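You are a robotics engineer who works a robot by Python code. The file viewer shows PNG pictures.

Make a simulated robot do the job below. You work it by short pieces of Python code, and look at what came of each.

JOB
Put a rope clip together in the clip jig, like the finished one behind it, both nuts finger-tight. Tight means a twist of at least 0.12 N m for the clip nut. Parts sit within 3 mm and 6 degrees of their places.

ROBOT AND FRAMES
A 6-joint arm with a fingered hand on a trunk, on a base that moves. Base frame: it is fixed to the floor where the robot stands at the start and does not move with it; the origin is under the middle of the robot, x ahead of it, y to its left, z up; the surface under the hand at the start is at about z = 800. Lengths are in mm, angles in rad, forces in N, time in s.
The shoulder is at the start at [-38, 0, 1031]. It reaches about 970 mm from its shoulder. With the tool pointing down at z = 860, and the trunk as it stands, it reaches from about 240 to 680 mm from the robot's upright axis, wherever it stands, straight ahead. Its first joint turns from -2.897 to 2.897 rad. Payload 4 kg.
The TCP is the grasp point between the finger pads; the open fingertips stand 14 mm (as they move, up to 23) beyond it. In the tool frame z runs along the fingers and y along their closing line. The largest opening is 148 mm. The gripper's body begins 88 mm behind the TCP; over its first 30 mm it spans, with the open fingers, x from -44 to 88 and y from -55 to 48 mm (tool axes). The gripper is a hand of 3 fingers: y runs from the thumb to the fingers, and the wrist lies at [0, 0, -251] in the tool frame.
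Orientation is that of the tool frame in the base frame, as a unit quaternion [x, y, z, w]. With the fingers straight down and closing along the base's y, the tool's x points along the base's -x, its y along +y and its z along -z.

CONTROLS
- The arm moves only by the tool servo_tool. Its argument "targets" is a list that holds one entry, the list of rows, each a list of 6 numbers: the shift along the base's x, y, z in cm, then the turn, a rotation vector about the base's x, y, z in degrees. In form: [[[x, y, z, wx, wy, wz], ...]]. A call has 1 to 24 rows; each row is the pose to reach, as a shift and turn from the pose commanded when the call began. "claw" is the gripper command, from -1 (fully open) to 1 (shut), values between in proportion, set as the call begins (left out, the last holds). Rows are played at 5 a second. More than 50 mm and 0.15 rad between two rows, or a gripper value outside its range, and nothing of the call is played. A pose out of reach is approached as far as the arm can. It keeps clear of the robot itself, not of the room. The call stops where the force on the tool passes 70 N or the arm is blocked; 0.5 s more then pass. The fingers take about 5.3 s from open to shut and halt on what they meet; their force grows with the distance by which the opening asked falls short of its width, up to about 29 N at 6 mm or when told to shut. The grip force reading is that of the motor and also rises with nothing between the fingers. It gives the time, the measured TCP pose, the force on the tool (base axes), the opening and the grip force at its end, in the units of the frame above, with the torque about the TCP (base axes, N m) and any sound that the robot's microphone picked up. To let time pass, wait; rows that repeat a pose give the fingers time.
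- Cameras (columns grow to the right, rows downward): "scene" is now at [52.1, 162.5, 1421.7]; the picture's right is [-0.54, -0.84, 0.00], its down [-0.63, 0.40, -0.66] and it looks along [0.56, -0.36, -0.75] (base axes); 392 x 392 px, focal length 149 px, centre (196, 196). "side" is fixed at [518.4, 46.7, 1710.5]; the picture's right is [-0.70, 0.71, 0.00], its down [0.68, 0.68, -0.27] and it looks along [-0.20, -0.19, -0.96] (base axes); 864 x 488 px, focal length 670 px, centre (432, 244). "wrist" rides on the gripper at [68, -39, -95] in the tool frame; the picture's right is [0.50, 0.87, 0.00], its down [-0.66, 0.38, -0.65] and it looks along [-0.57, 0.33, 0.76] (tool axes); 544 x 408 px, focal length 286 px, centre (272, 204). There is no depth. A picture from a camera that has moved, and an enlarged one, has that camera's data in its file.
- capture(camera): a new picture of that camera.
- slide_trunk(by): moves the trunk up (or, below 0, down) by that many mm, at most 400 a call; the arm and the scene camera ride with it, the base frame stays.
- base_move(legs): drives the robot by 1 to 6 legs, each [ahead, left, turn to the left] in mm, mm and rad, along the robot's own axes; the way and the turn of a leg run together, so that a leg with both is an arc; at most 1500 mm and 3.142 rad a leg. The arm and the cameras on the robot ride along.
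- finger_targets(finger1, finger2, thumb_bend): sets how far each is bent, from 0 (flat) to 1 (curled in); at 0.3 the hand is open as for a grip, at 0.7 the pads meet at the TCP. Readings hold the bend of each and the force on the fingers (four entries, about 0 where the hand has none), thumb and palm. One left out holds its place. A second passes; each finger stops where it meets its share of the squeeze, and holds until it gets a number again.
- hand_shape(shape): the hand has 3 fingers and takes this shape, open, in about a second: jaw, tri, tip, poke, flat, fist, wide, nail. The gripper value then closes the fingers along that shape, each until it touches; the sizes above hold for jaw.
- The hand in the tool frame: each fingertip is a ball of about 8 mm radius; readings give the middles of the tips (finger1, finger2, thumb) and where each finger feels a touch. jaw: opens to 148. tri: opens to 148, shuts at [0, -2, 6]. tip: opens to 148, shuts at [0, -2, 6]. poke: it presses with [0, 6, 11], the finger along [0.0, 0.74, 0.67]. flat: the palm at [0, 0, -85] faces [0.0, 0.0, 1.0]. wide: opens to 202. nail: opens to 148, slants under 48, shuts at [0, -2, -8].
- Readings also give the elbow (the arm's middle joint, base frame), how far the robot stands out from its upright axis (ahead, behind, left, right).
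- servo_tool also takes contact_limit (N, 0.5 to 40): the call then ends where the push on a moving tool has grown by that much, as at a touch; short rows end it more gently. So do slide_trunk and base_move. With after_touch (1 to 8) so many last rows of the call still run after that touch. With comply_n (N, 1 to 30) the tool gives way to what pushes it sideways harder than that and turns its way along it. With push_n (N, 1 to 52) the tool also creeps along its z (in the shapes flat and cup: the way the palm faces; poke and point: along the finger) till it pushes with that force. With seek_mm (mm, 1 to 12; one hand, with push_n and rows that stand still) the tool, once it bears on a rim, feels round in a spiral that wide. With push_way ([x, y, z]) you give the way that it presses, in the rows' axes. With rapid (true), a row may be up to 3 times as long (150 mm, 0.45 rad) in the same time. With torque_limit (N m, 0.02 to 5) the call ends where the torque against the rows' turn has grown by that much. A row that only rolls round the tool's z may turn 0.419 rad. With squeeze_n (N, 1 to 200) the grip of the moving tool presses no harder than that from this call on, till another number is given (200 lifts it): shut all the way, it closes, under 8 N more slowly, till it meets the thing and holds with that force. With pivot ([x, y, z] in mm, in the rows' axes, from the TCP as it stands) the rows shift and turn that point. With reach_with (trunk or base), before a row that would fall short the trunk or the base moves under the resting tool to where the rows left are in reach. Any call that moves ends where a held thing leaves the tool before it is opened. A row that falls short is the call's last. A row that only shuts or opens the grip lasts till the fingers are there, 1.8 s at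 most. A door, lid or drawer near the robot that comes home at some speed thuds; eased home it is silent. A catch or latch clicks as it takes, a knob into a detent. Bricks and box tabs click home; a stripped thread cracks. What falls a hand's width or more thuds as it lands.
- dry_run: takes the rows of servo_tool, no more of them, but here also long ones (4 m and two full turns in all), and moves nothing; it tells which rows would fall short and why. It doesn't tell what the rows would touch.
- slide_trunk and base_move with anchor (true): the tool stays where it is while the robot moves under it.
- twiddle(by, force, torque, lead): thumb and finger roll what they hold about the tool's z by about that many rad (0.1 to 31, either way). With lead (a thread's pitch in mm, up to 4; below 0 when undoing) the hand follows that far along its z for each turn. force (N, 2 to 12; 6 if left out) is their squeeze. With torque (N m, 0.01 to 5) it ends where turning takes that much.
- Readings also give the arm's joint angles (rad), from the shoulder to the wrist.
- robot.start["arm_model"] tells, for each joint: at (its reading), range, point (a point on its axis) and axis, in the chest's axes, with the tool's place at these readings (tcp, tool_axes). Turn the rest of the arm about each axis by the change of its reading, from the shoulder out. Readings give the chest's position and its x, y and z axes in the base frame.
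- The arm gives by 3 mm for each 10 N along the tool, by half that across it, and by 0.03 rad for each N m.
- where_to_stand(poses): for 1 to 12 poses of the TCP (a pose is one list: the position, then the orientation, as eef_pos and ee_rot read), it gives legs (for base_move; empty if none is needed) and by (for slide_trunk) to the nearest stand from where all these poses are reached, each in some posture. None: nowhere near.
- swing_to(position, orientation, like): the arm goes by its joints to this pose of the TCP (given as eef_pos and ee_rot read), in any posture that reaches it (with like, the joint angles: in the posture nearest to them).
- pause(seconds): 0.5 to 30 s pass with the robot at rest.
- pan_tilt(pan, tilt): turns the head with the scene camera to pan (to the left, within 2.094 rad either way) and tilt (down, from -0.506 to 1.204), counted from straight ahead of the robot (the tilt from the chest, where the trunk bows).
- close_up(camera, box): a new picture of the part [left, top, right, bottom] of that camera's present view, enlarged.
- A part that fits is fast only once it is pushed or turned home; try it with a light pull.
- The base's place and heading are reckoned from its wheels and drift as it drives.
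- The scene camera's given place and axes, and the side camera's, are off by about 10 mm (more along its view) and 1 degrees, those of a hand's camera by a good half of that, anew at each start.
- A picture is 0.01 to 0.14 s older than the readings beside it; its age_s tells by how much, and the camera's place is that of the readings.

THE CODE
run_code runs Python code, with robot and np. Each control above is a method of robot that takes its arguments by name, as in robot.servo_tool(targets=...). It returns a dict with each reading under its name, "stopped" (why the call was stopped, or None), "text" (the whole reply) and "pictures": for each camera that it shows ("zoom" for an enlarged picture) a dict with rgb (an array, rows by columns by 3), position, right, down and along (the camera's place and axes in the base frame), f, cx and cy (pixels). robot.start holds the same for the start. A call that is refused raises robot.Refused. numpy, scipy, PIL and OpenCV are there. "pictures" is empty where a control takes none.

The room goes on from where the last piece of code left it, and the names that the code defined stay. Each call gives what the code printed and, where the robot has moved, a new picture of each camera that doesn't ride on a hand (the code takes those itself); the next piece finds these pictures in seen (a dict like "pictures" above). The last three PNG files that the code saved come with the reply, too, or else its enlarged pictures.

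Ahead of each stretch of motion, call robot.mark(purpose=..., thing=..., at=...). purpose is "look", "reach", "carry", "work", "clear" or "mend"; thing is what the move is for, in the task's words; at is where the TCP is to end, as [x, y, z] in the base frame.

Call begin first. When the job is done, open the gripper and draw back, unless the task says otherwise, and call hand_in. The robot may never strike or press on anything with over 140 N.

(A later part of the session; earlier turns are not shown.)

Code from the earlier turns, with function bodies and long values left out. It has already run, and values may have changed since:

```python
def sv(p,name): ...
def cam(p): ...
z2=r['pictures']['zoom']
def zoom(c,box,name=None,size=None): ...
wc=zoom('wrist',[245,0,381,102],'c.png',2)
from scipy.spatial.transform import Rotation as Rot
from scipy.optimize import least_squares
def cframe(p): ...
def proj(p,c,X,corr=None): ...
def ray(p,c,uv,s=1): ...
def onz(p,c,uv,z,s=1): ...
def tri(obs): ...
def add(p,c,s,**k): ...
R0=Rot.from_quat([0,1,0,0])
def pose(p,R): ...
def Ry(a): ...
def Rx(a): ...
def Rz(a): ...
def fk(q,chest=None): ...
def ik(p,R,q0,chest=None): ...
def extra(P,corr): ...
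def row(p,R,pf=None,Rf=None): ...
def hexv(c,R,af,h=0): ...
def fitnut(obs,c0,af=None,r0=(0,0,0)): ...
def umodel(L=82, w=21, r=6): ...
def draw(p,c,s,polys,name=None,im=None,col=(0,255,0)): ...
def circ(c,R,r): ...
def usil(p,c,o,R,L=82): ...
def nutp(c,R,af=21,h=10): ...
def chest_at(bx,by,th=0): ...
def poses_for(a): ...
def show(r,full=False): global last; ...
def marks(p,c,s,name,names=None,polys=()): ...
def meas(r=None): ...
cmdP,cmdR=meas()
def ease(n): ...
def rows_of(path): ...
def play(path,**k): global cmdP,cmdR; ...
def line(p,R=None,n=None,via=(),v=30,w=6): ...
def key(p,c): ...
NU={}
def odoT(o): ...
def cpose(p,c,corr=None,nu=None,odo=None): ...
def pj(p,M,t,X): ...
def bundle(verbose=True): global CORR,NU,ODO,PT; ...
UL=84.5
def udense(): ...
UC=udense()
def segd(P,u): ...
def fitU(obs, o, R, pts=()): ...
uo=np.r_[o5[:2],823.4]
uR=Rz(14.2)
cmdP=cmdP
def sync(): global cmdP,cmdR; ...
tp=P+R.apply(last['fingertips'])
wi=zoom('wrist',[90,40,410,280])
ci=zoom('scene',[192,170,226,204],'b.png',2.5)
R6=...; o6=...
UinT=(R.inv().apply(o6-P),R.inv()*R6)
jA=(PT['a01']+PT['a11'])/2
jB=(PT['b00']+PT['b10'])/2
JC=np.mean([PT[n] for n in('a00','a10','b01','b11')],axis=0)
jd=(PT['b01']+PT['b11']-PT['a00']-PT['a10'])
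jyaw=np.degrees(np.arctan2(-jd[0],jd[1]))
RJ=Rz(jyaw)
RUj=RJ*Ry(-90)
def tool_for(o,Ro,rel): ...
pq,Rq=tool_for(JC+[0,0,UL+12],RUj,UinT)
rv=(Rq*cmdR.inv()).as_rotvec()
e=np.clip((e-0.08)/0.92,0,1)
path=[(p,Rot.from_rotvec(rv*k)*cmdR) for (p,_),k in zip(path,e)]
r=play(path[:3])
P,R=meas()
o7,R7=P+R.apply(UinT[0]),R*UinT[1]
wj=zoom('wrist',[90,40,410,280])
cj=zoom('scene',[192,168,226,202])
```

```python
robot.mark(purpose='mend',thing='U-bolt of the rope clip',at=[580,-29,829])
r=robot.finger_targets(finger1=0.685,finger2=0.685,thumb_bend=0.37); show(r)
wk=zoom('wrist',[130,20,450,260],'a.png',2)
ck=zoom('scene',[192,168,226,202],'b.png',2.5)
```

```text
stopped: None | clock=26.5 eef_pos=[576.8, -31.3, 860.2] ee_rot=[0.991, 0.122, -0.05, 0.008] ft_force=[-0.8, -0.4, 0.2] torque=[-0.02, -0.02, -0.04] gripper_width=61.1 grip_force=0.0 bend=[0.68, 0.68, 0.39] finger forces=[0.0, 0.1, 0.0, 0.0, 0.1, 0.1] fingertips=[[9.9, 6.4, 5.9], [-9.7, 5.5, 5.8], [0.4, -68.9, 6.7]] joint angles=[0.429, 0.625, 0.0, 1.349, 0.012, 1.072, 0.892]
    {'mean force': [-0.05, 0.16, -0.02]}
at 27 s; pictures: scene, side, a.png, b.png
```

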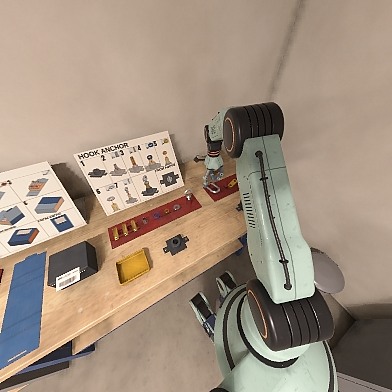

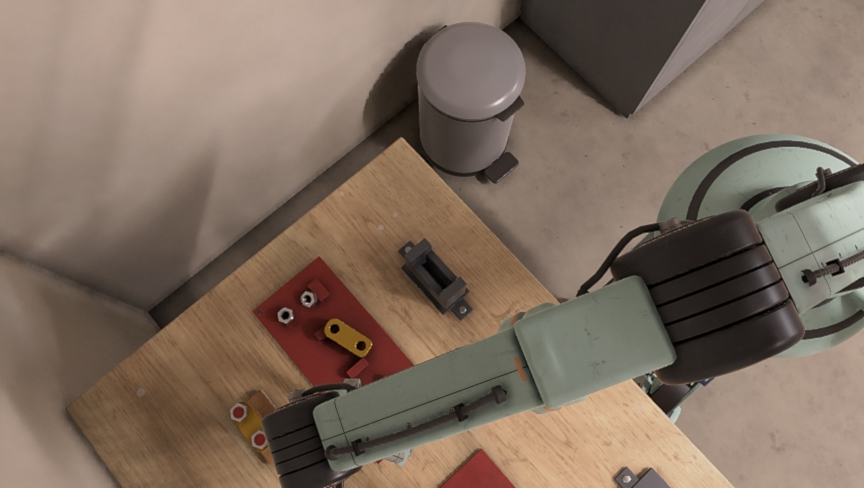

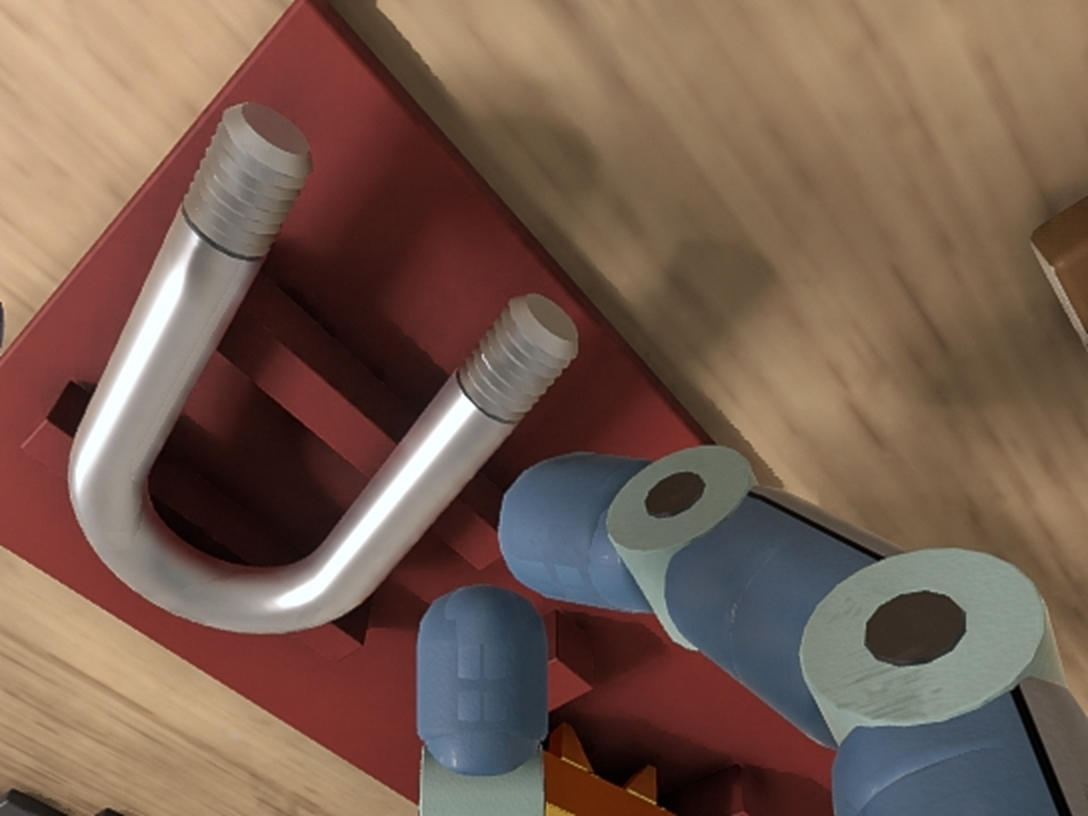

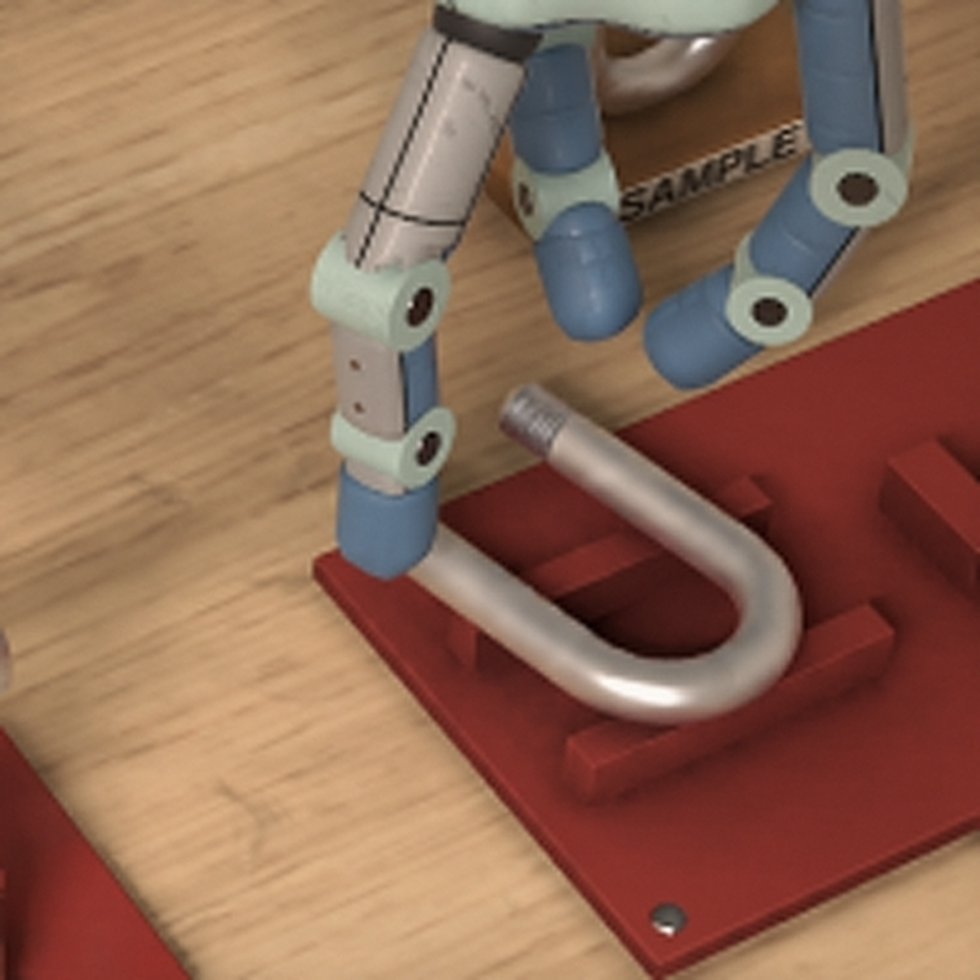

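```python
o5,R5=fitU([(ck,'scene',2.5,[(450,570),(530,627),(600,675),(680,690),(745,665),(771,610),(735,547),(650,490),(570,437)],[]),(wk,'wrist',2,[],[(180,212),(132,314),(85,412),(262,260),(210,357),(165,442),(90,553),(160,608),(250,632),(340,615),(425,525),(515,425),(455,374),(385,462),(250,566),(180,540)])],uo,uR,[(wk,'wrist',2,(276,128),[0,21,0]),(wk,'wrist',2,(550,319),[0,-21,0])])
print(R5.as_euler('ZYX',degrees=True))
for n in ('u00','u10','u01','u11','v00','v10','v01','v11'): print(n,R5.inv().apply(PT[n]-o5),proj(wk,'wrist',PT[n])*2)
sync()
uo=np.r_[o5[:2],823.5]; uR=Rz(R5.as_euler('ZYX',degrees=True)[0])
RpU=uR*Ry(4)*Rz(180)*R0
ppU=uo+uR.apply([-16.5,-21,-0.3])-RpU.apply([0,-8.3,6.]); print(ppU)
rel=(RpU.inv().apply(uo-ppU),RpU.inv()*uR)
def tip_up(th,yaw=0,lift=0,rel=rel):
    apex=uo+uR.apply([-(UL-6),0,0]); Ru=Rz(yaw)*uR*Ry(-th)
    return tool_for(apex+[0,0,lift]+Ru.apply([UL-6,0,0]),Ru,rel)
pq,Rq=tool_for(JC+[0,0,UL+12],RUj,rel)
pth=[(ppU,RpU)]+[tip_up(t) for t in (20,40,60)]+[tip_up(75,-5,50),(pq,Rq),(pq-[0,0,55],Rq)]
print(robot.dry_run(targets=[rows_of(pth)])['text'])
```

```text
U at [592.42  -1.98 823.74] l [0.988, 0.155, -0.006] w [-0.155, 0.988, 0.012] rms 0.51
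[8.92 0.32 0.66]
u00 [-49.1  -42.96  -5.81] [[482.53 571.07]]
u10 [-41.11 -44.97  -5.87] [[517.8  549.26]]
u01 [-33.81  24.62  -6.48] [[157.72 299.57]]
u11 [-25.83  22.98  -6.54] [[189.94 262.57]]
v00 [-88.13 -34.19  -5.62] [[336.01 666.5 ]]
v10 [-79.81 -36.22  -5.38] [[365.14 649.25]]
v01 [-72.73  33.24  -6.75] [[ 21.99 448.53]]
v11 [-64.67  31.52  -6.83] [[ 47.07 420.21]]
[581.07 -33.42 829.19]
every row is in reach
fingertips at the last pose, as now bent (base frame): [[368.0, -130.0, 903.0], [367.0, -130.0, 883.0], [373.0, -55.0, 893.0]]
at 27 s; pictures: scene, side
```

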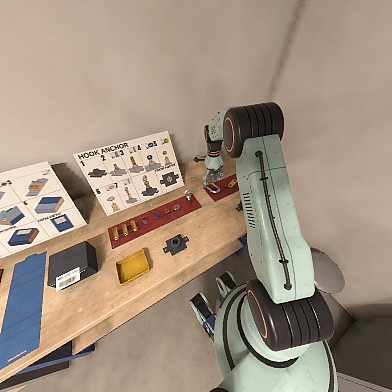

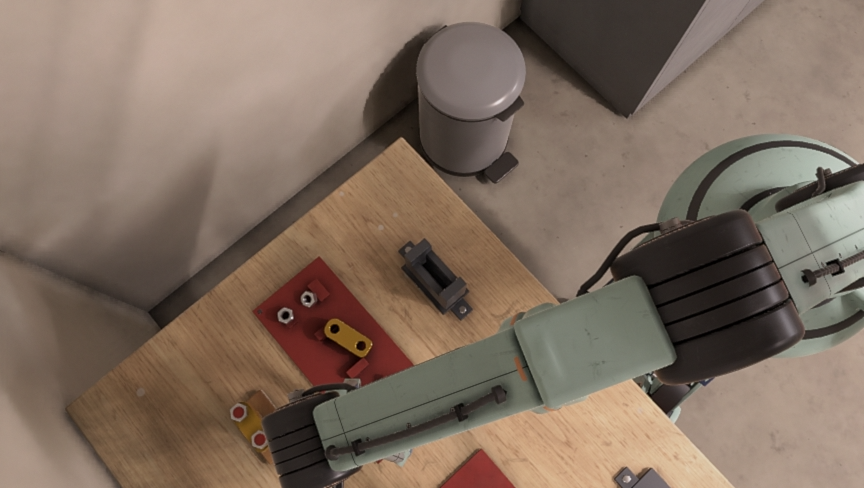

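```python
robot.mark(purpose='reach',thing='U-bolt of the rope clip',at=ppU.round(1).tolist())
r=play(line(ppU,RpU,n=6,via=[ppU+uR.apply([0,-4,10])]),contact_limit=4,squeeze_n=8)
P,R=meas(); tp=P+R.apply(last['fingertips']); print(uR.inv().apply(tp-uo))
r=robot.finger_targets(thumb_bend=0.56); show(r)
P,R=meas(); tp=P+R.apply(last['fingertips']); print(uR.inv().apply(tp-uo))
wi=zoom('wrist',[70,40,390,280]); draw(wi,'wrist',2,usil(wi,'wrist',uo,uR,UL),'a.png')
ci=zoom('scene',[192,170,226,204]); _=draw(ci,'scene',2.5,usil(ci,'scene',uo,uR,UL),'b.png')
```

```text
stopped: None | clock=28.3 eef_pos=[579.8, -33.2, 829.2] ee_rot=[0.996, 0.077, -0.035, 0.005] ft_force=[-0.2, 0.4, 0.0] torque=[-0.01, -0.01, 0.01] gripper_width=64.5 grip_force=0.1 bend=[0.68, 0.68, 0.37] finger forces=[0.2, 0.0, 0.0, 0.0, 0.0, 0.0] fingertips=[[9.9, 6.4, 5.9], [-9.7, 5.5, 5.8], [0.2, -73.2, 6.7]] joint angles=[0.438, 0.665, 0.0, 1.372, 0.045, 0.993, 0.956]
    {"joints allow a turn about the tool's z of": [1.92, -3.84]}
[[ -7.85 -35.32  -0.85]
 [-27.4  -34.39   0.62]
 [-17.49  44.29  -1.33]]
stopped: None | clock=29.5 eef_pos=[579.9, -32.9, 829.7] ee_rot=[0.996, 0.077, -0.035, 0.005] ft_force=[-0.1, 0.3, 0.5] torque=[-0.04, 0.03, -0.02] gripper_width=50.7 grip_force=8.7 bend=[0.67, 0.67, 0.49] finger forces=[4.1, 4.2, 0.1, 0.1, 8.5, 0.0] fingertips=[[9.4, 7.2, 5.7], [-10.1, 7.9, 7.1], [0.6, -56.7, 9.4]] joint angles=[0.436, 0.663, 0.0, 1.372, 0.044, 0.991, 0.958]
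    {'mean force': [-0.37, 0.58, 0.04], 'touch': [[10.0, 2.8, 5.6], [-9.7, 1.6, 6.5], [-0.7, -52.2, 6.9]]}
[[ -8.19 -35.84  -0.12]
 [-27.74 -36.52  -0.13]
 [-17.15  28.06  -3.48]]
at 30 s; pictures: scene, side, a.png, b.png
```

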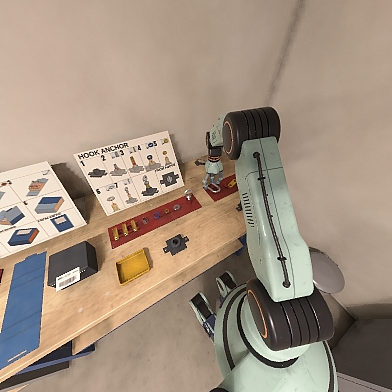

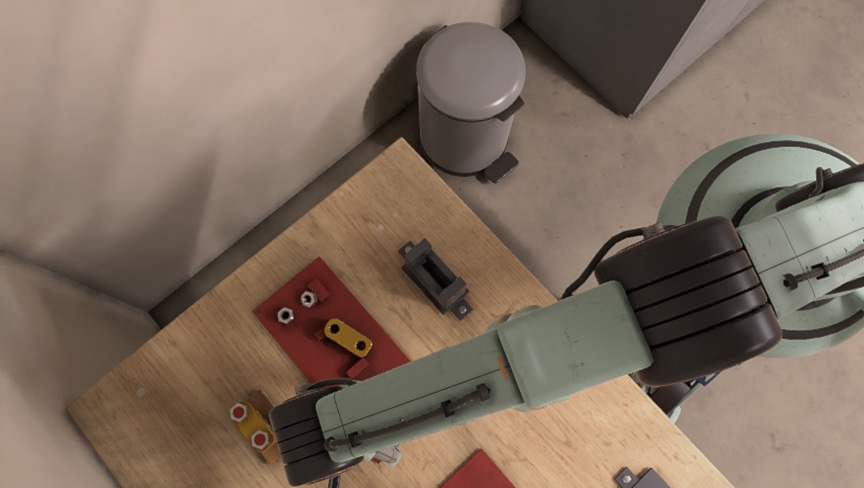

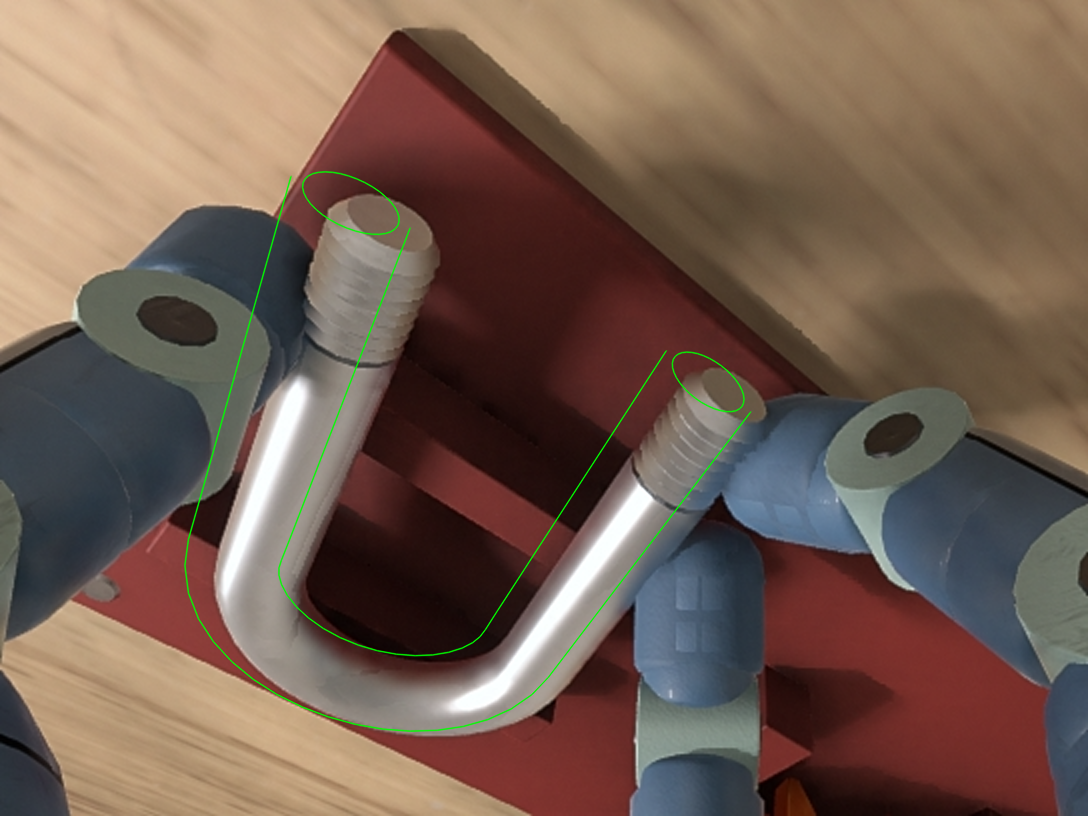

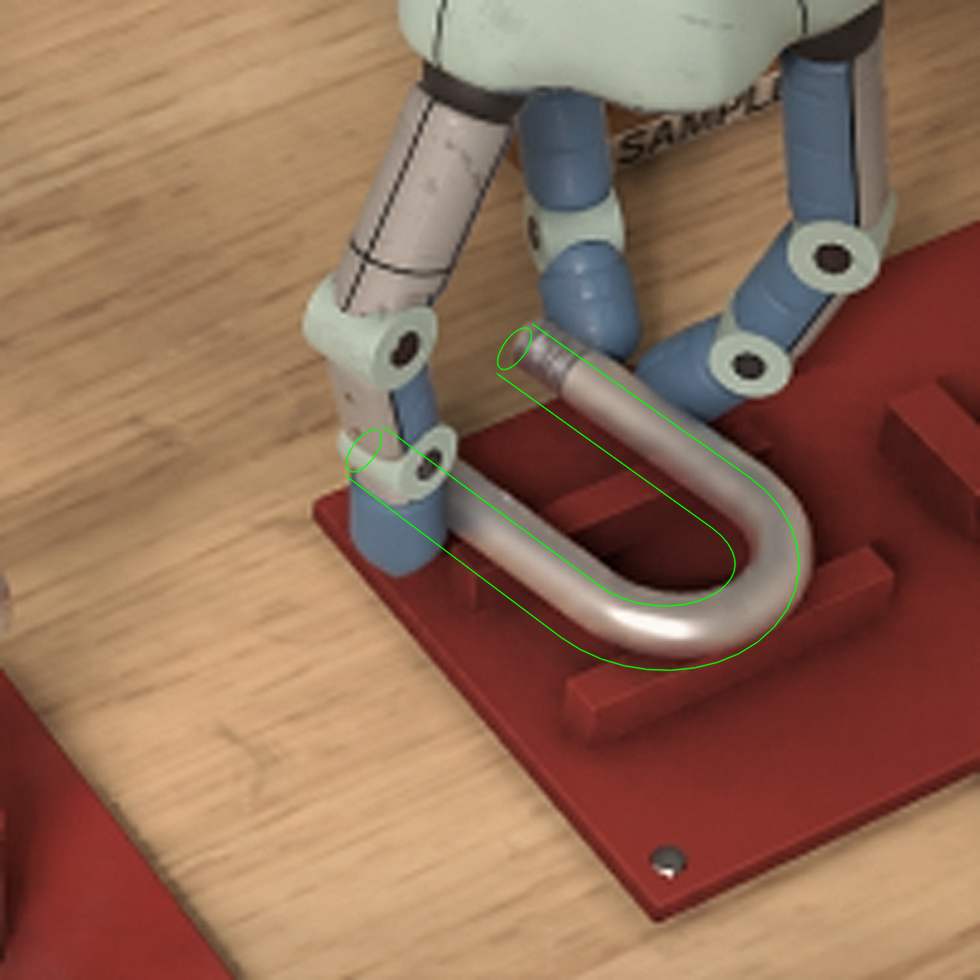

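```python
o6,R6=fitU([(ci,'scene',2.5,[(470,512),(540,560),(610,604),(690,624),(760,597),(783,545),(750,485),(660,425),(585,375)],[]),(wi,'wrist',2,[],[(262,410),(230,515),(392,367),(350,467),(308,578),(250,670),(335,718),(440,737),(535,716),(615,620),(698,513),(632,462),(560,566),(440,662),(345,640)])],uo,uR,[(wi,'wrist',2,(390,223),[0,21,0]),(wi,'wrist',2,(732,397),[0,-21,0])])
print(R6.as_euler('ZYX',degrees=True))
uo=np.r_[o6[:2],823.8]; uR=Rz(R6.as_euler('ZYX',degrees=True)[0])
sync(); rel=(cmdR.inv().apply(uo-cmdP),cmdR.inv()*uR); print(rel[0])
robot.mark(purpose='carry',thing='U-bolt of the rope clip',at=[365,-122,897])
def tu(t,yaw=0,lift=0):
    p,R=tip_up(t,yaw,lift,rel); return p+np.array([2.5,0,0.7])*min(1,t/20),R
r=play([tu(t) for t in (2.5,7,13,19,24)])
def lookU(bw=[70,40,390,280],bs=[194,168,228,202]):
    global wj,cj,o7,R7
    P,R=meas(); o7,R7=P+R.apply(rel[0]),R*rel[1]
    wj=zoom('wrist',bw); draw(wj,'wrist',2,usil(wj,'wrist',o7,R7,UL),'a.png')
    cj=zoom('scene',bs); draw(cj,'scene',2.5,usil(cj,'scene',o7,R7,UL),'b.png')
lookU()
```

```text
U at [592.81  -5.83 823.5 ] l [0.988, 0.153, -0.003] w [-0.153, 0.988, 0.006] rms 0.51
[8.82 0.17 0.33]
[ 17.29 -24.79   4.58]
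stopped: None | clock=30.9 eef_pos=[574.8, -33.4, 854.0] ee_rot=[0.982, 0.075, 0.174, -0.014] ft_force=[0.0, 0.1, -0.4] torque=[-0.06, 0.04, 0.01] gripper_width=50.7 grip_force=8.5 bend=[0.67, 0.67, 0.49] finger forces=[4.0, 4.6, 0.0, 0.0, 8.4, 0.0] fingertips=[[9.4, 7.2, 5.7], [-10.1, 7.9, 7.1], [0.6, -56.7, 9.4]] joint angles=[0.56, 0.464, 0.0, 1.754, 0.618, 0.574, 0.387]
    {'touch': [[10.1, 1.9, 6.6], [-10.3, 1.8, 6.4], [-0.2, -51.8, 5.8]], "joints allow a turn about the tool's z of": [2.618, -3.316]}
at 31 s; pictures: scene, side, a.png, b.png
```

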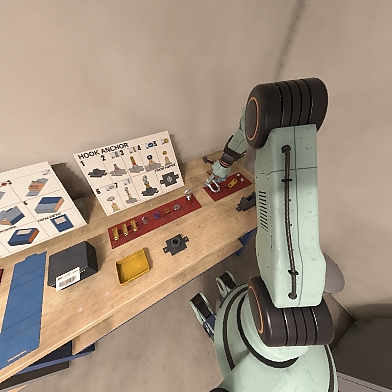

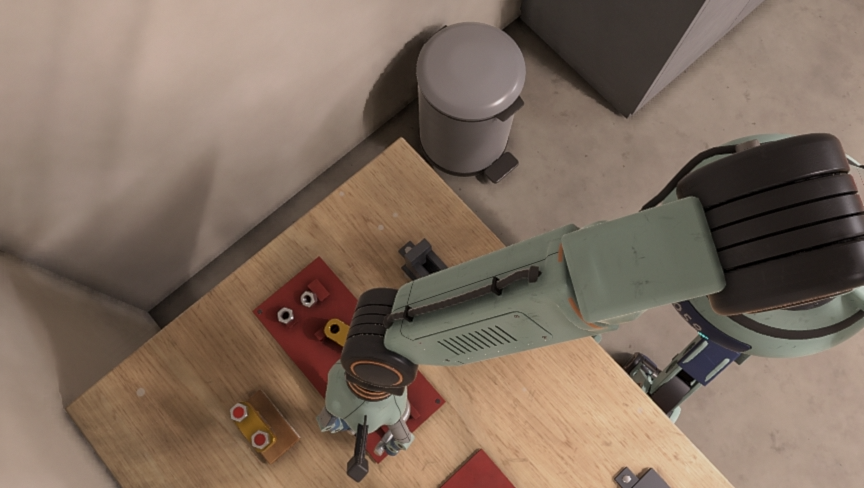

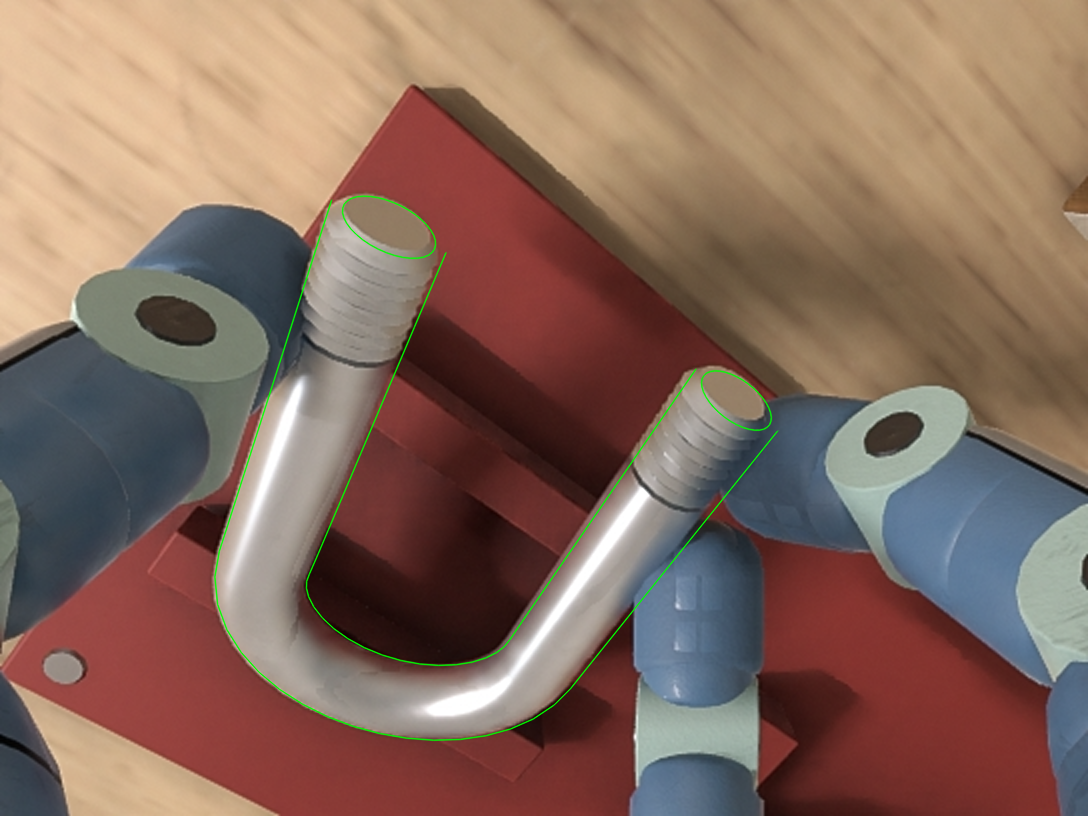

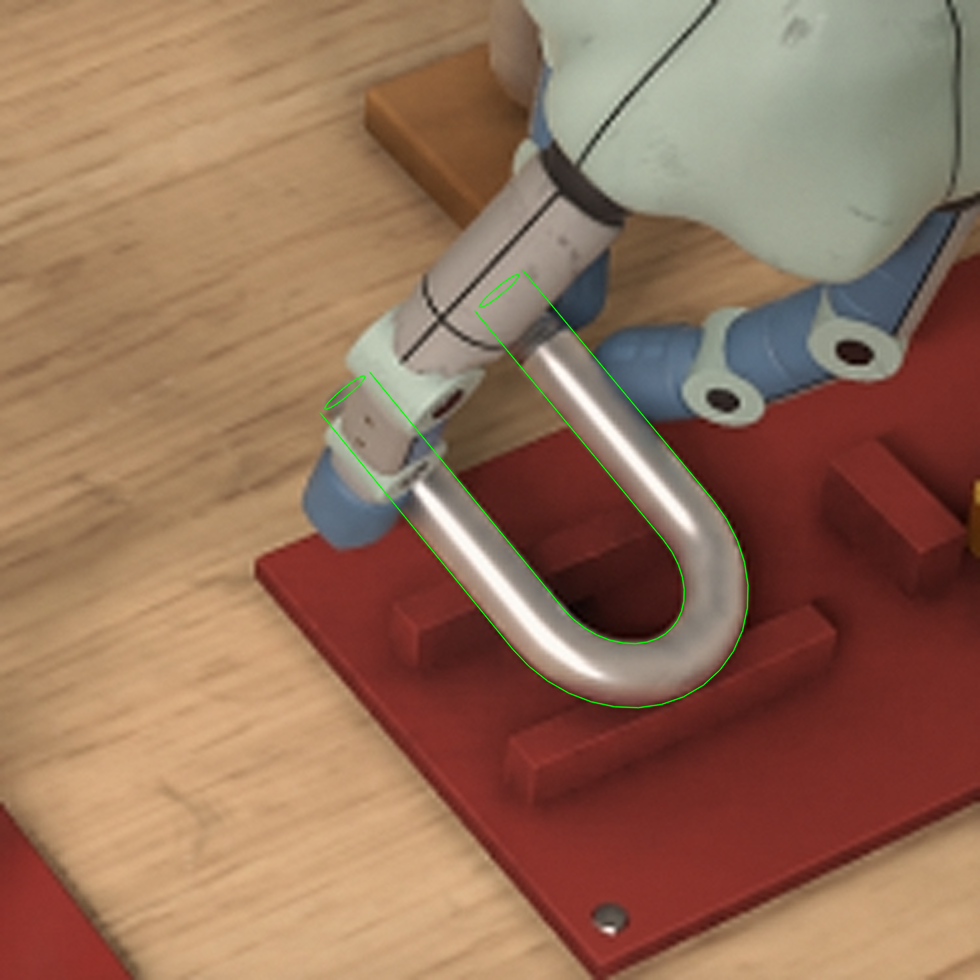

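```python
pq,Rq=tool_for(JC+[0,0,UL+6],RUj,rel)
apex0=uo+uR.apply([-(UL-6),0,0])+[2.5,0,0.7]; apex1=JC+[0,0,12]
n=16; e=ease(n); y0=uR.as_euler('ZYX',degrees=True)[0]
path=[]
for k in e:
    th=24+66*min(1,k/0.85)**0.9; u=np.clip((k-0.15)/0.85,0,1)
    Q=[apex0,apex0+[0,0,50],apex0+[-10,0,85],apex1+[40,0,22],apex1]
    while len(Q)>1: Q=[a*(1-u)+b*u for a,b in zip(Q,Q[1:])]
    Ru=Rz(y0+(jyaw-y0)*u)*Ry(-th); path.append(tool_for(Q[0]+Ru.apply([UL-6,0,0]),Ru,rel))
    p,R=path[-1]; print(round(th),Q[0],p+R.apply([-48,0,-136]),p+R.apply([-48,25,-35]))
print(max((b[1]*a[1].inv()).magnitude() for a,b in zip(path,path[1:])))
d=robot.dry_run(targets=[rows_of(path)])['text']; print(d)
if d.startswith('every'):
    r=play(path); lookU(bs=[232,172,272,212])
    sj=zoom('side',[370,215,490,335]); draw(sj,'side',1.5,usil(sj,'side',o7,R7,UL),'c.png')
```

```text
27 [517.74 -17.87 824.5 ] [476.52 -48.71 964.09] [519.59 -67.79 871.31]
31 [517.74 -17.87 824.5 ] [467.12 -50.17 960.62] [516.41 -68.29 870.8 ]
36 [517.74 -17.87 824.5 ] [456.32 -51.85 955.68] [512.71 -68.86 869.91]
41 [517.59 -17.9  833.49] [444.21 -52.94 958.09] [507.97 -69.43 877.53]
47 [516.12 -18.49 848.68] [430.27 -53.66 964.98] [501.33 -70.36 890.83]
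53 [512.06 -20.63 863.09] [414.   -55.32 969.46] [492.   -72.65 902.81]
59 [504.3  -25.28 875.64] [394.83 -58.83 970.64] [479.09 -77.21 912.43]
65 [492.28 -32.87 885.49] [372.63 -64.69 968.  ] [462.21 -84.5  918.93]
71 [476.21 -43.2  892.17] [347.92 -72.79 961.45] [441.72 -94.31 921.92]
77 [457.12 -55.29 895.57] [321.9  -82.34 951.4 ] [ 418.76 -105.73  921.46]
82 [436.7  -67.69 896.01] [296.25 -92.06 938.64] [ 395.05 -117.37  918.02]
87 [416.88 -78.79 894.11] [ 272.82 -100.52  924.3 ] [ 372.56 -127.66  912.39]
90 [399.44 -87.3  890.7 ] [ 253.78 -106.62  914.  ] [ 353.51 -135.41  906.88]
90 [385.62 -92.63 886.66] [ 239.7  -109.92  909.96] [ 339.02 -140.1   902.85]
90 [375.88 -95.06 882.84] [ 229.78 -110.74  906.13] [ 328.76 -142.01  899.02]
90 [370.01 -95.58 879.92] [ 223.79 -110.17  903.22] [ 322.53 -142.18  896.11]
0.10913505015175058
every row is in reach
fingertips at the last pose, as now bent (base frame): [[370.0, -128.0, 951.0], [369.0, -128.0, 931.0], [376.0, -64.0, 941.0]]
stopped: None | clock=34.5 eef_pos=[362.7, -118.6, 941.4] ee_rot=[0.73, -0.025, 0.682, 0.023] ft_force=[0.6, -0.9, -1.3] torque=[-0.03, 0.03, -0.01] gripper_width=50.5 grip_force=8.5 bend=[0.68, 0.67, 0.49] finger forces=[4.6, 4.1, 0.0, 0.0, 8.5, 0.1] fingertips=[[9.4, 7.2, 5.7], [-10.1, 7.9, 7.1], [0.6, -56.7, 9.4]] joint angles=[1.328, 0.632, 0.0, 2.388, 1.888, 1.651, -1.442]
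    {'touch': [[10.4, 2.0, 5.2], [-10.1, 2.3, 8.1], [0.1, -51.8, 5.9]], "joints allow a turn about the tool's z of": [4.363, -1.571]}
at 35 s; pictures: scene, side, a.png, b.png, c.png
```

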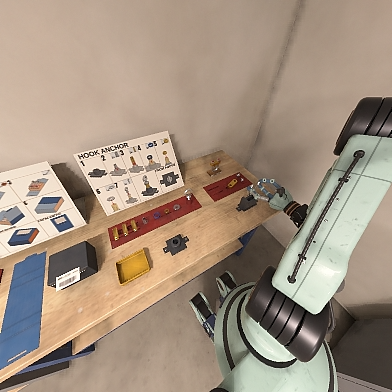

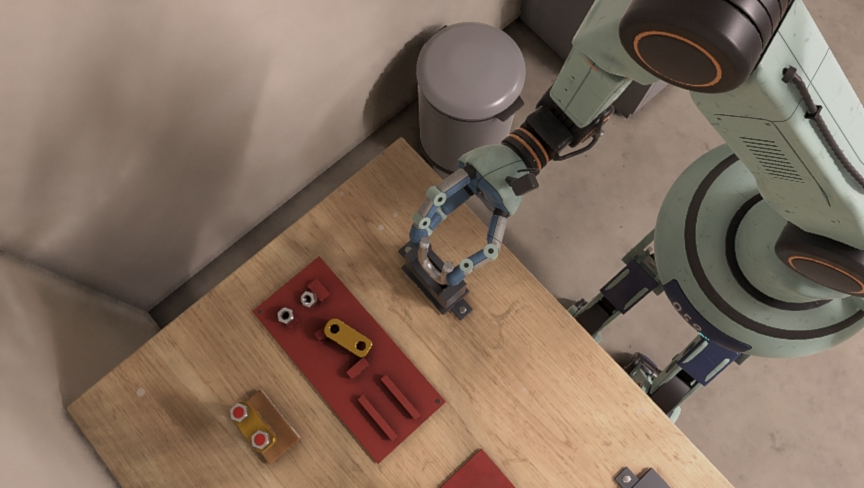

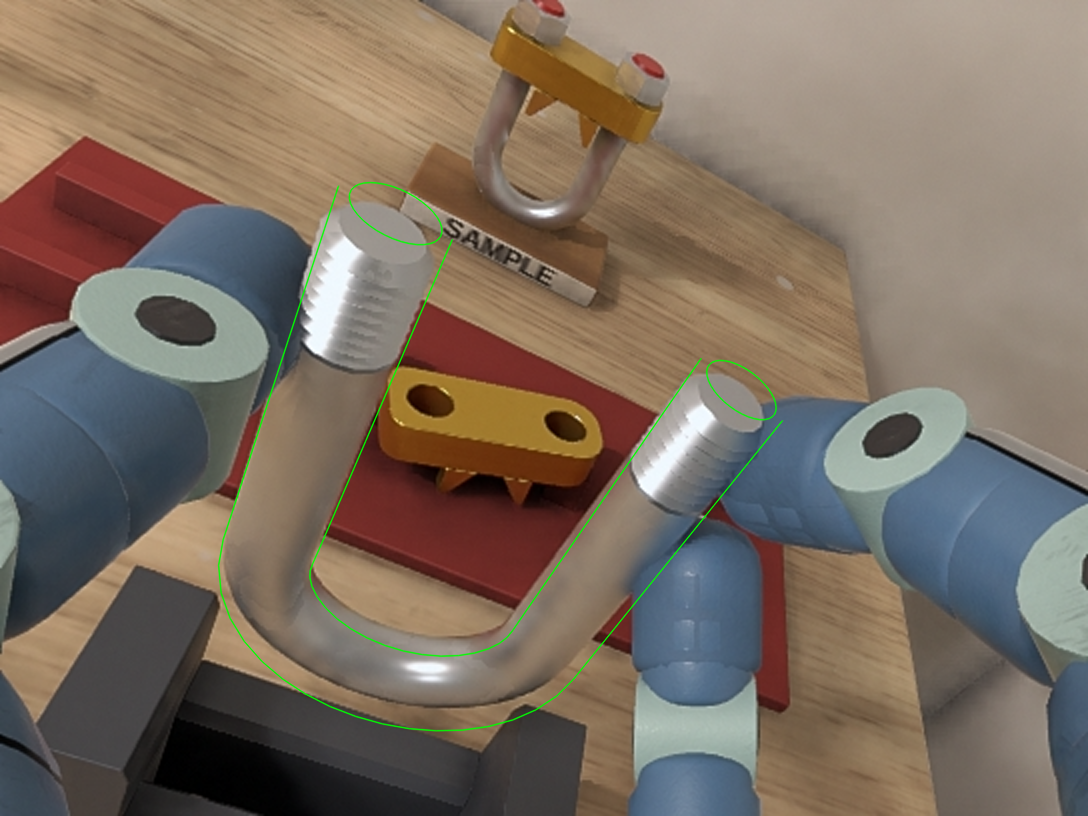

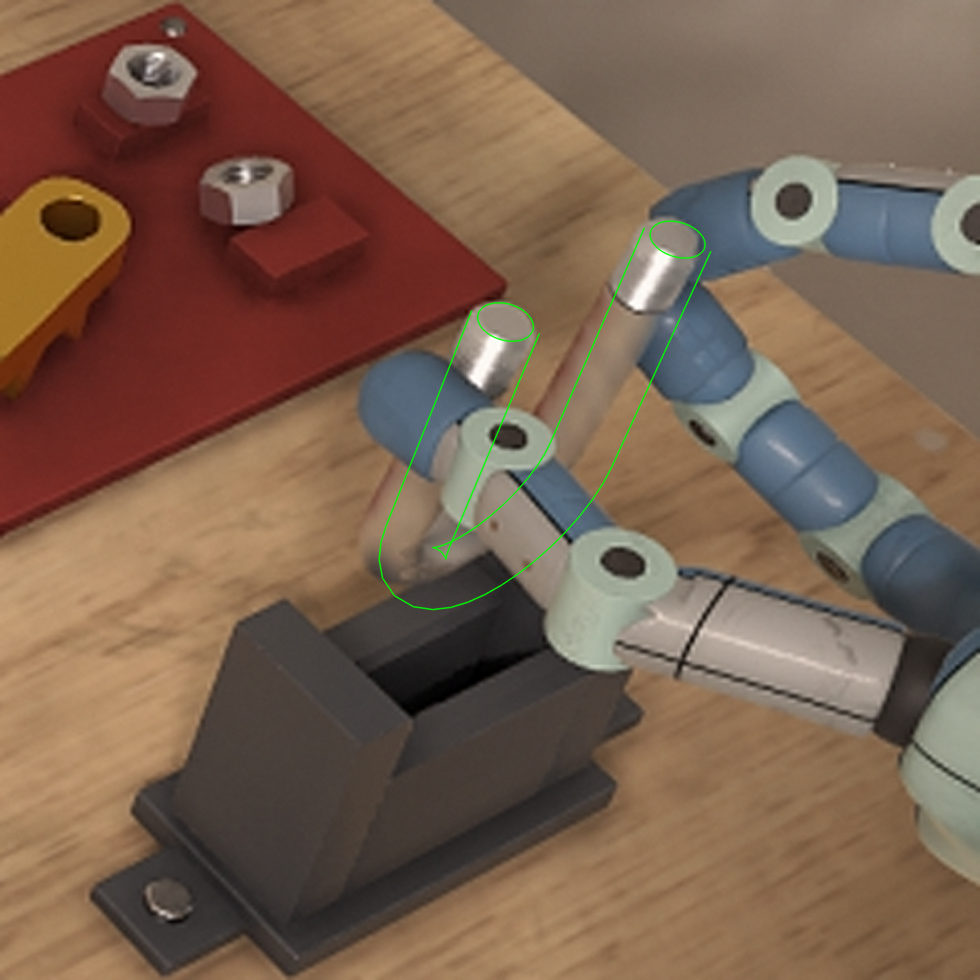

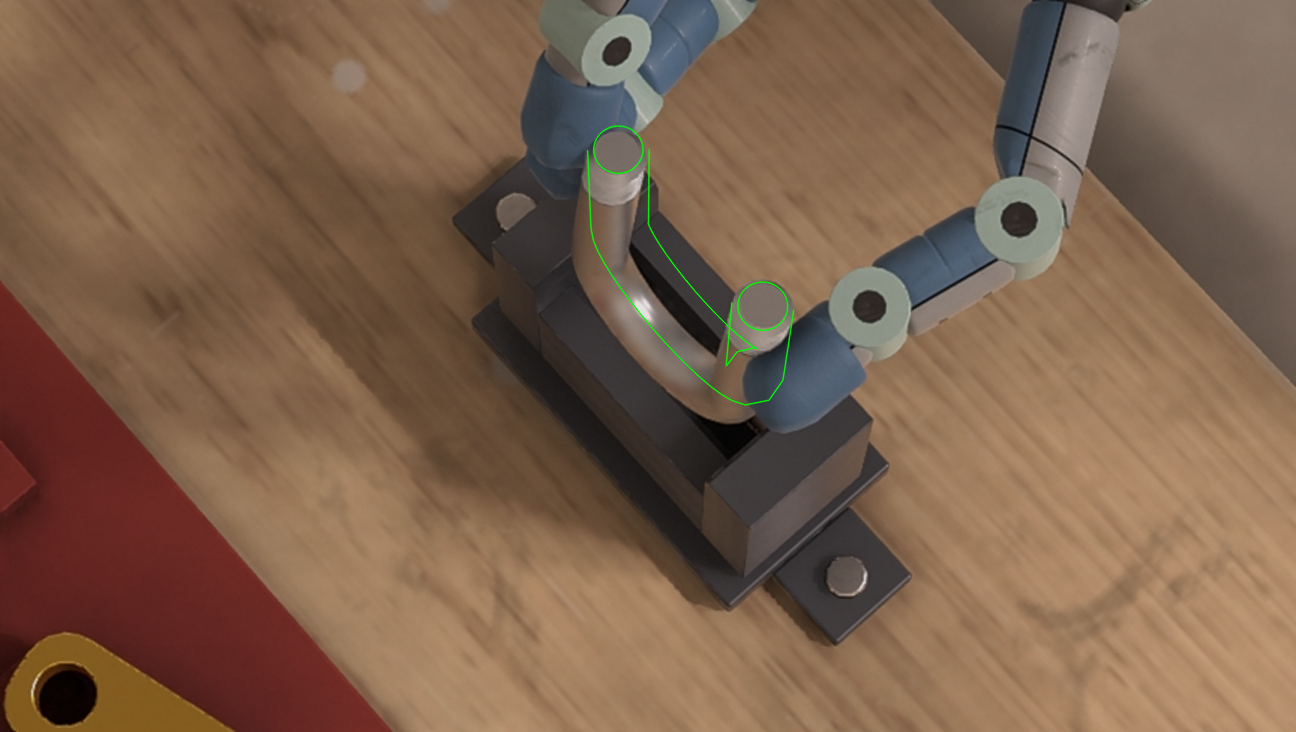

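```python
def register(p,c,s,**pts):
    k=key(p,c); X=np.array([PT[n] for n in pts]); uv=np.array(list(pts.values()))/s
    dist=np.linalg.norm(X-np.array(p['position']),axis=1)
    def res(x):
        return np.r_[((pj(p,*cpose(p,c,nu={k:x}),X)-uv)*(dist/p['f'])[:,None]/0.35).ravel(),x/np.array([.7,.7,.7,.004,.004,.004])]
    S=least_squares(res,np.zeros(6),loss='soft_l1',f_scale=2); NU[k]=S.x
    print(c,'shift',S.x[:3],np.degrees(S.x[3:]),'rms',(np.sqrt(np.mean(S.fun[:-6]**2))*.35).round(2))
register(wj,'wrist',2,b11=(139,566),b10=(216,596),a11=(524,706),a10=(586,725),mC=(83,137),h1=(565,426),h2=(429,401),b00=(125,772))
register(cj,'scene',2.5,js2=(167,897),t11=(91,891),b11=(236,626),b10=(285,600),b01=(361,745),b00=(412,720),h1=(70,218),n1=(152,66),t00=(640,708))
o8,R8=fitU([(cj,'scene',2.5,[(612,345),(570,415),(385,540)],[]),(sj,'side',1.5,[(603,240),(620,295),(665,355),(715,392)],[]),(wj,'wrist',2,[],[(262,415),(232,515),(392,372),(352,467),(316,555),(262,648),(335,688),(435,707),(535,688),(610,612),(698,517),(632,468),(565,558),(440,637),(350,615)])],o7,R7,
 [(wj,'wrist',2,(385,230),[0,21,0]),(wj,'wrist',2,(728,403),[0,-21,0]),(cj,'scene',2.5,(501,322),[0,21,0]),(cj,'scene',2.5,(675,239),[0,-21,0]),(sj,'side',1.5,(761,308),[0,21,0]),(sj,'side',1.5,(616,152),[0,-21,0])])
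print(JC, RUj.as_matrix().T, np.degrees((RUj*R8.inv()).as_rotvec()))
def slotp(z,hw): return JC*[1,1,0]+[0,0,z]+RJ.apply([[-hw,-28,0],[hw,-28,0],[hw,28,0],[-hw,28,0],[-hw,-28,0]])
marks(wj,'wrist',2,'a.png',polys=usil(wj,'wrist',o8,R8,UL)+[slotp(848.3,7)])
draw(z2,'side',1.5,[slotp(848.3,7)],'b.png'); draw(wc,'wrist',2,[slotp(848.3,7)],'c.png')
print(cmdP,meas()[0],np.degrees((cmdR*meas()[1].inv()).as_rotvec()))
```

```text
wrist shift [ 0.67 -1.3   0.24] [ 0.21  0.05 -0.04] rms 0.2
scene shift [-0.19 -0.43  0.17] [-0.04  0.05  0.11] rms 0.32
U at [370.44 -94.18 957.62] l [-0.086, -0.001, 0.996] w [0.057, 0.998, 0.006] rms 0.58
[370.01 -95.58 867.92] [[ 0.   -0.    1.  ]
 [ 0.07  1.    0.  ]
 [-1.    0.07  0.  ]] [-0.03  4.94 -0.45]
mB (776, 475); sB (763, 476); r00 (735, 610); r01 (657, 578); r11 (660, 544); r10 (736, 577); n1 (716, 452); n2 (703, 526); h1 (565, 427); h2 (430, 401); a11 (524, 705); a10 (586, 726); b00 (126, 772); b01 (29, 743); b11 (138, 566); b10 (217, 594); p11 (93, 713); mC (83, 137); q01 (345, 376); q11 (373, 323); q10 (407, 339); q00 (381, 392); u00 (294, 286); u10 (303, 274); u01 (55, 173); u11 (68, 162); v00 (248, 355); v10 (259, 339); w10 (481, 755); tipB (145, 146); tipA (281, 212); 
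[ 362.49 -119.91  941.51] [ 362.7 -118.6  941.4] [-0.05  0.15 -0.13]
at 35 s; pictures: a.png, b.png, c.png
```

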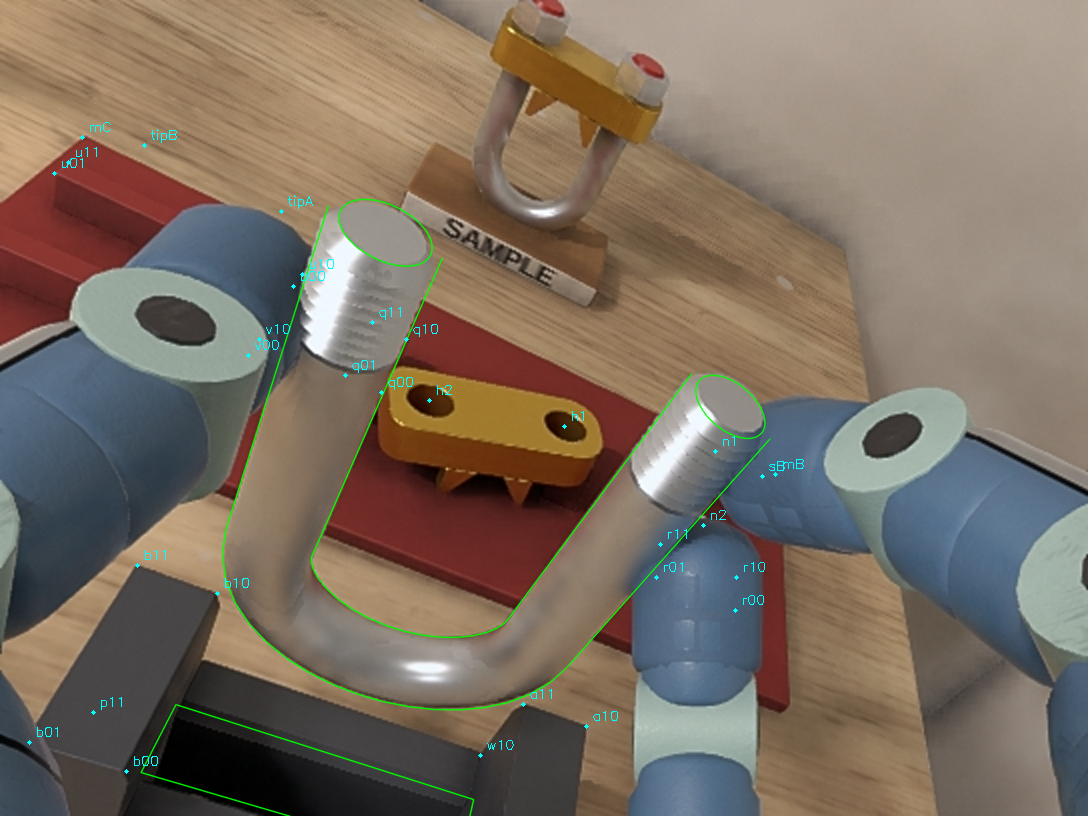

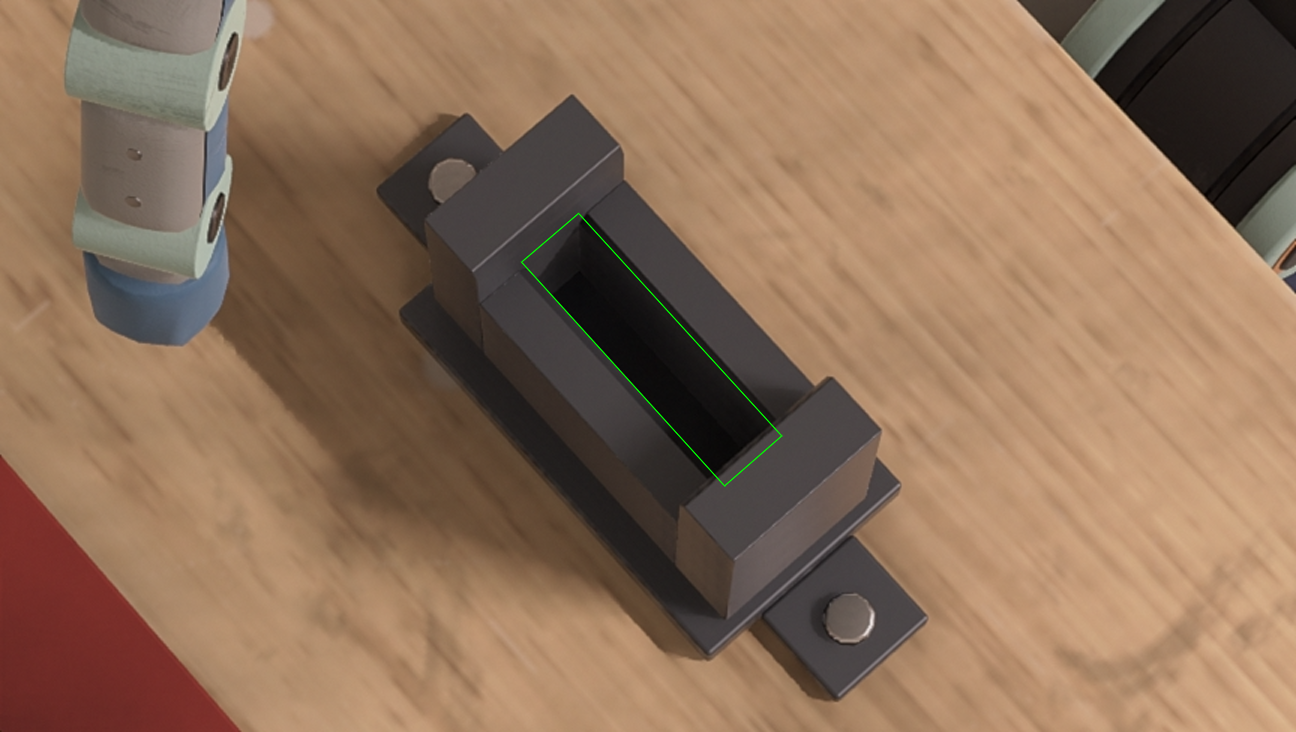

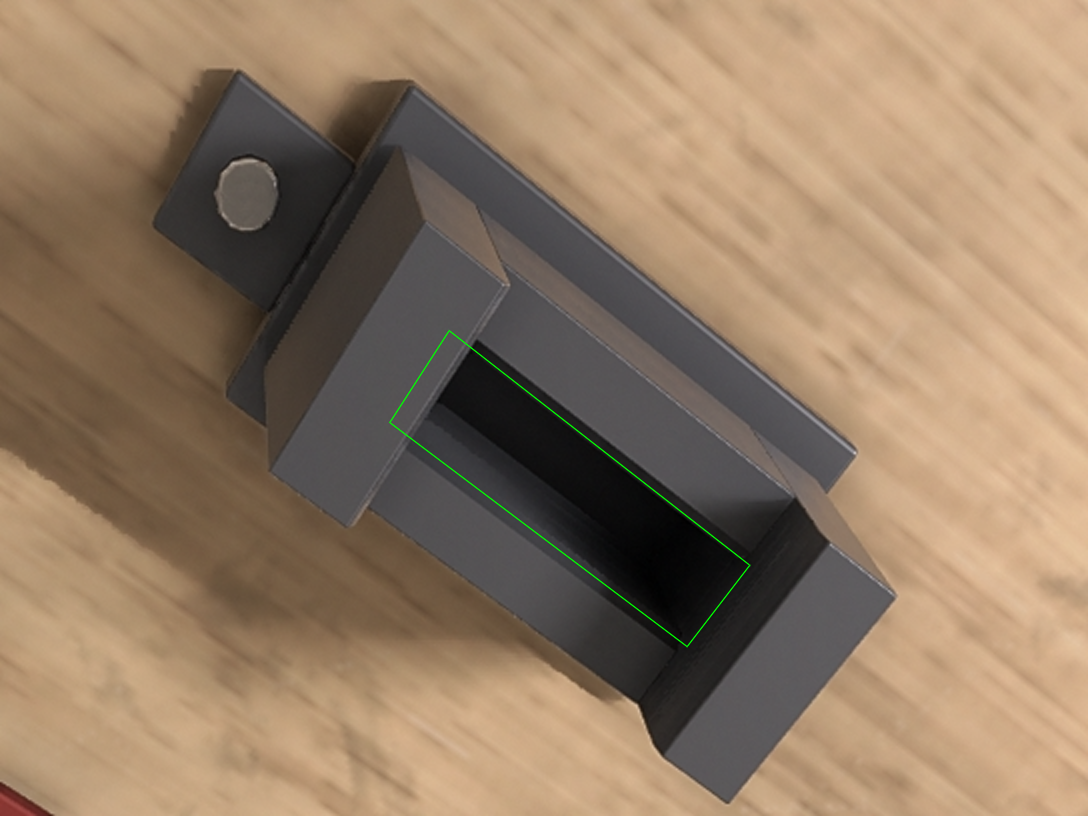

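```python
P,R=meas(); rel=(R.inv().apply(o8-P),R.inv()*R8)
p1,R1=tool_for(np.r_[JC[:2],942],RUj,rel); p2=p1-[0,0,25]
path=line(p1,R1,n=4)+[(p1+(p2-p1)*k,R1) for k in (.18,.36,.54,.72,.88,1)]
r=play(path,contact_limit=4)
lookU(bs=[230,178,270,218])
sj=zoom('side',[370,215,490,335]); _=draw(sj,'side',1.5,usil(sj,'side',o7,R7,UL),'c.png')
```

```text
stopped: None | clock=37.0 eef_pos=[363.1, -119.7, 901.8] ee_rot=[0.759, -0.027, 0.65, 0.027] ft_force=[-0.4, -0.2, -1.4] torque=[-0.02, 0.03, 0.04] gripper_width=50.3 grip_force=9.0 bend=[0.68, 0.67, 0.49] finger forces=[4.6, 4.2, 0.0, 0.0, 8.5, 0.1] fingertips=[[9.4, 7.2, 5.7], [-10.1, 7.9, 7.1], [0.6, -56.7, 9.4]] joint angles=[1.314, 0.688, 0.0, 2.375, 1.901, 1.58, -1.489]
    {'touch': [[10.2, 2.5, 4.3], [-9.5, 2.7, 8.5], [-0.3, -51.6, 5.8]], "joints allow a turn about the tool's z of": [4.363, -1.396]}
at 37 s; pictures: scene, side, a.png, b.png, c.png
```

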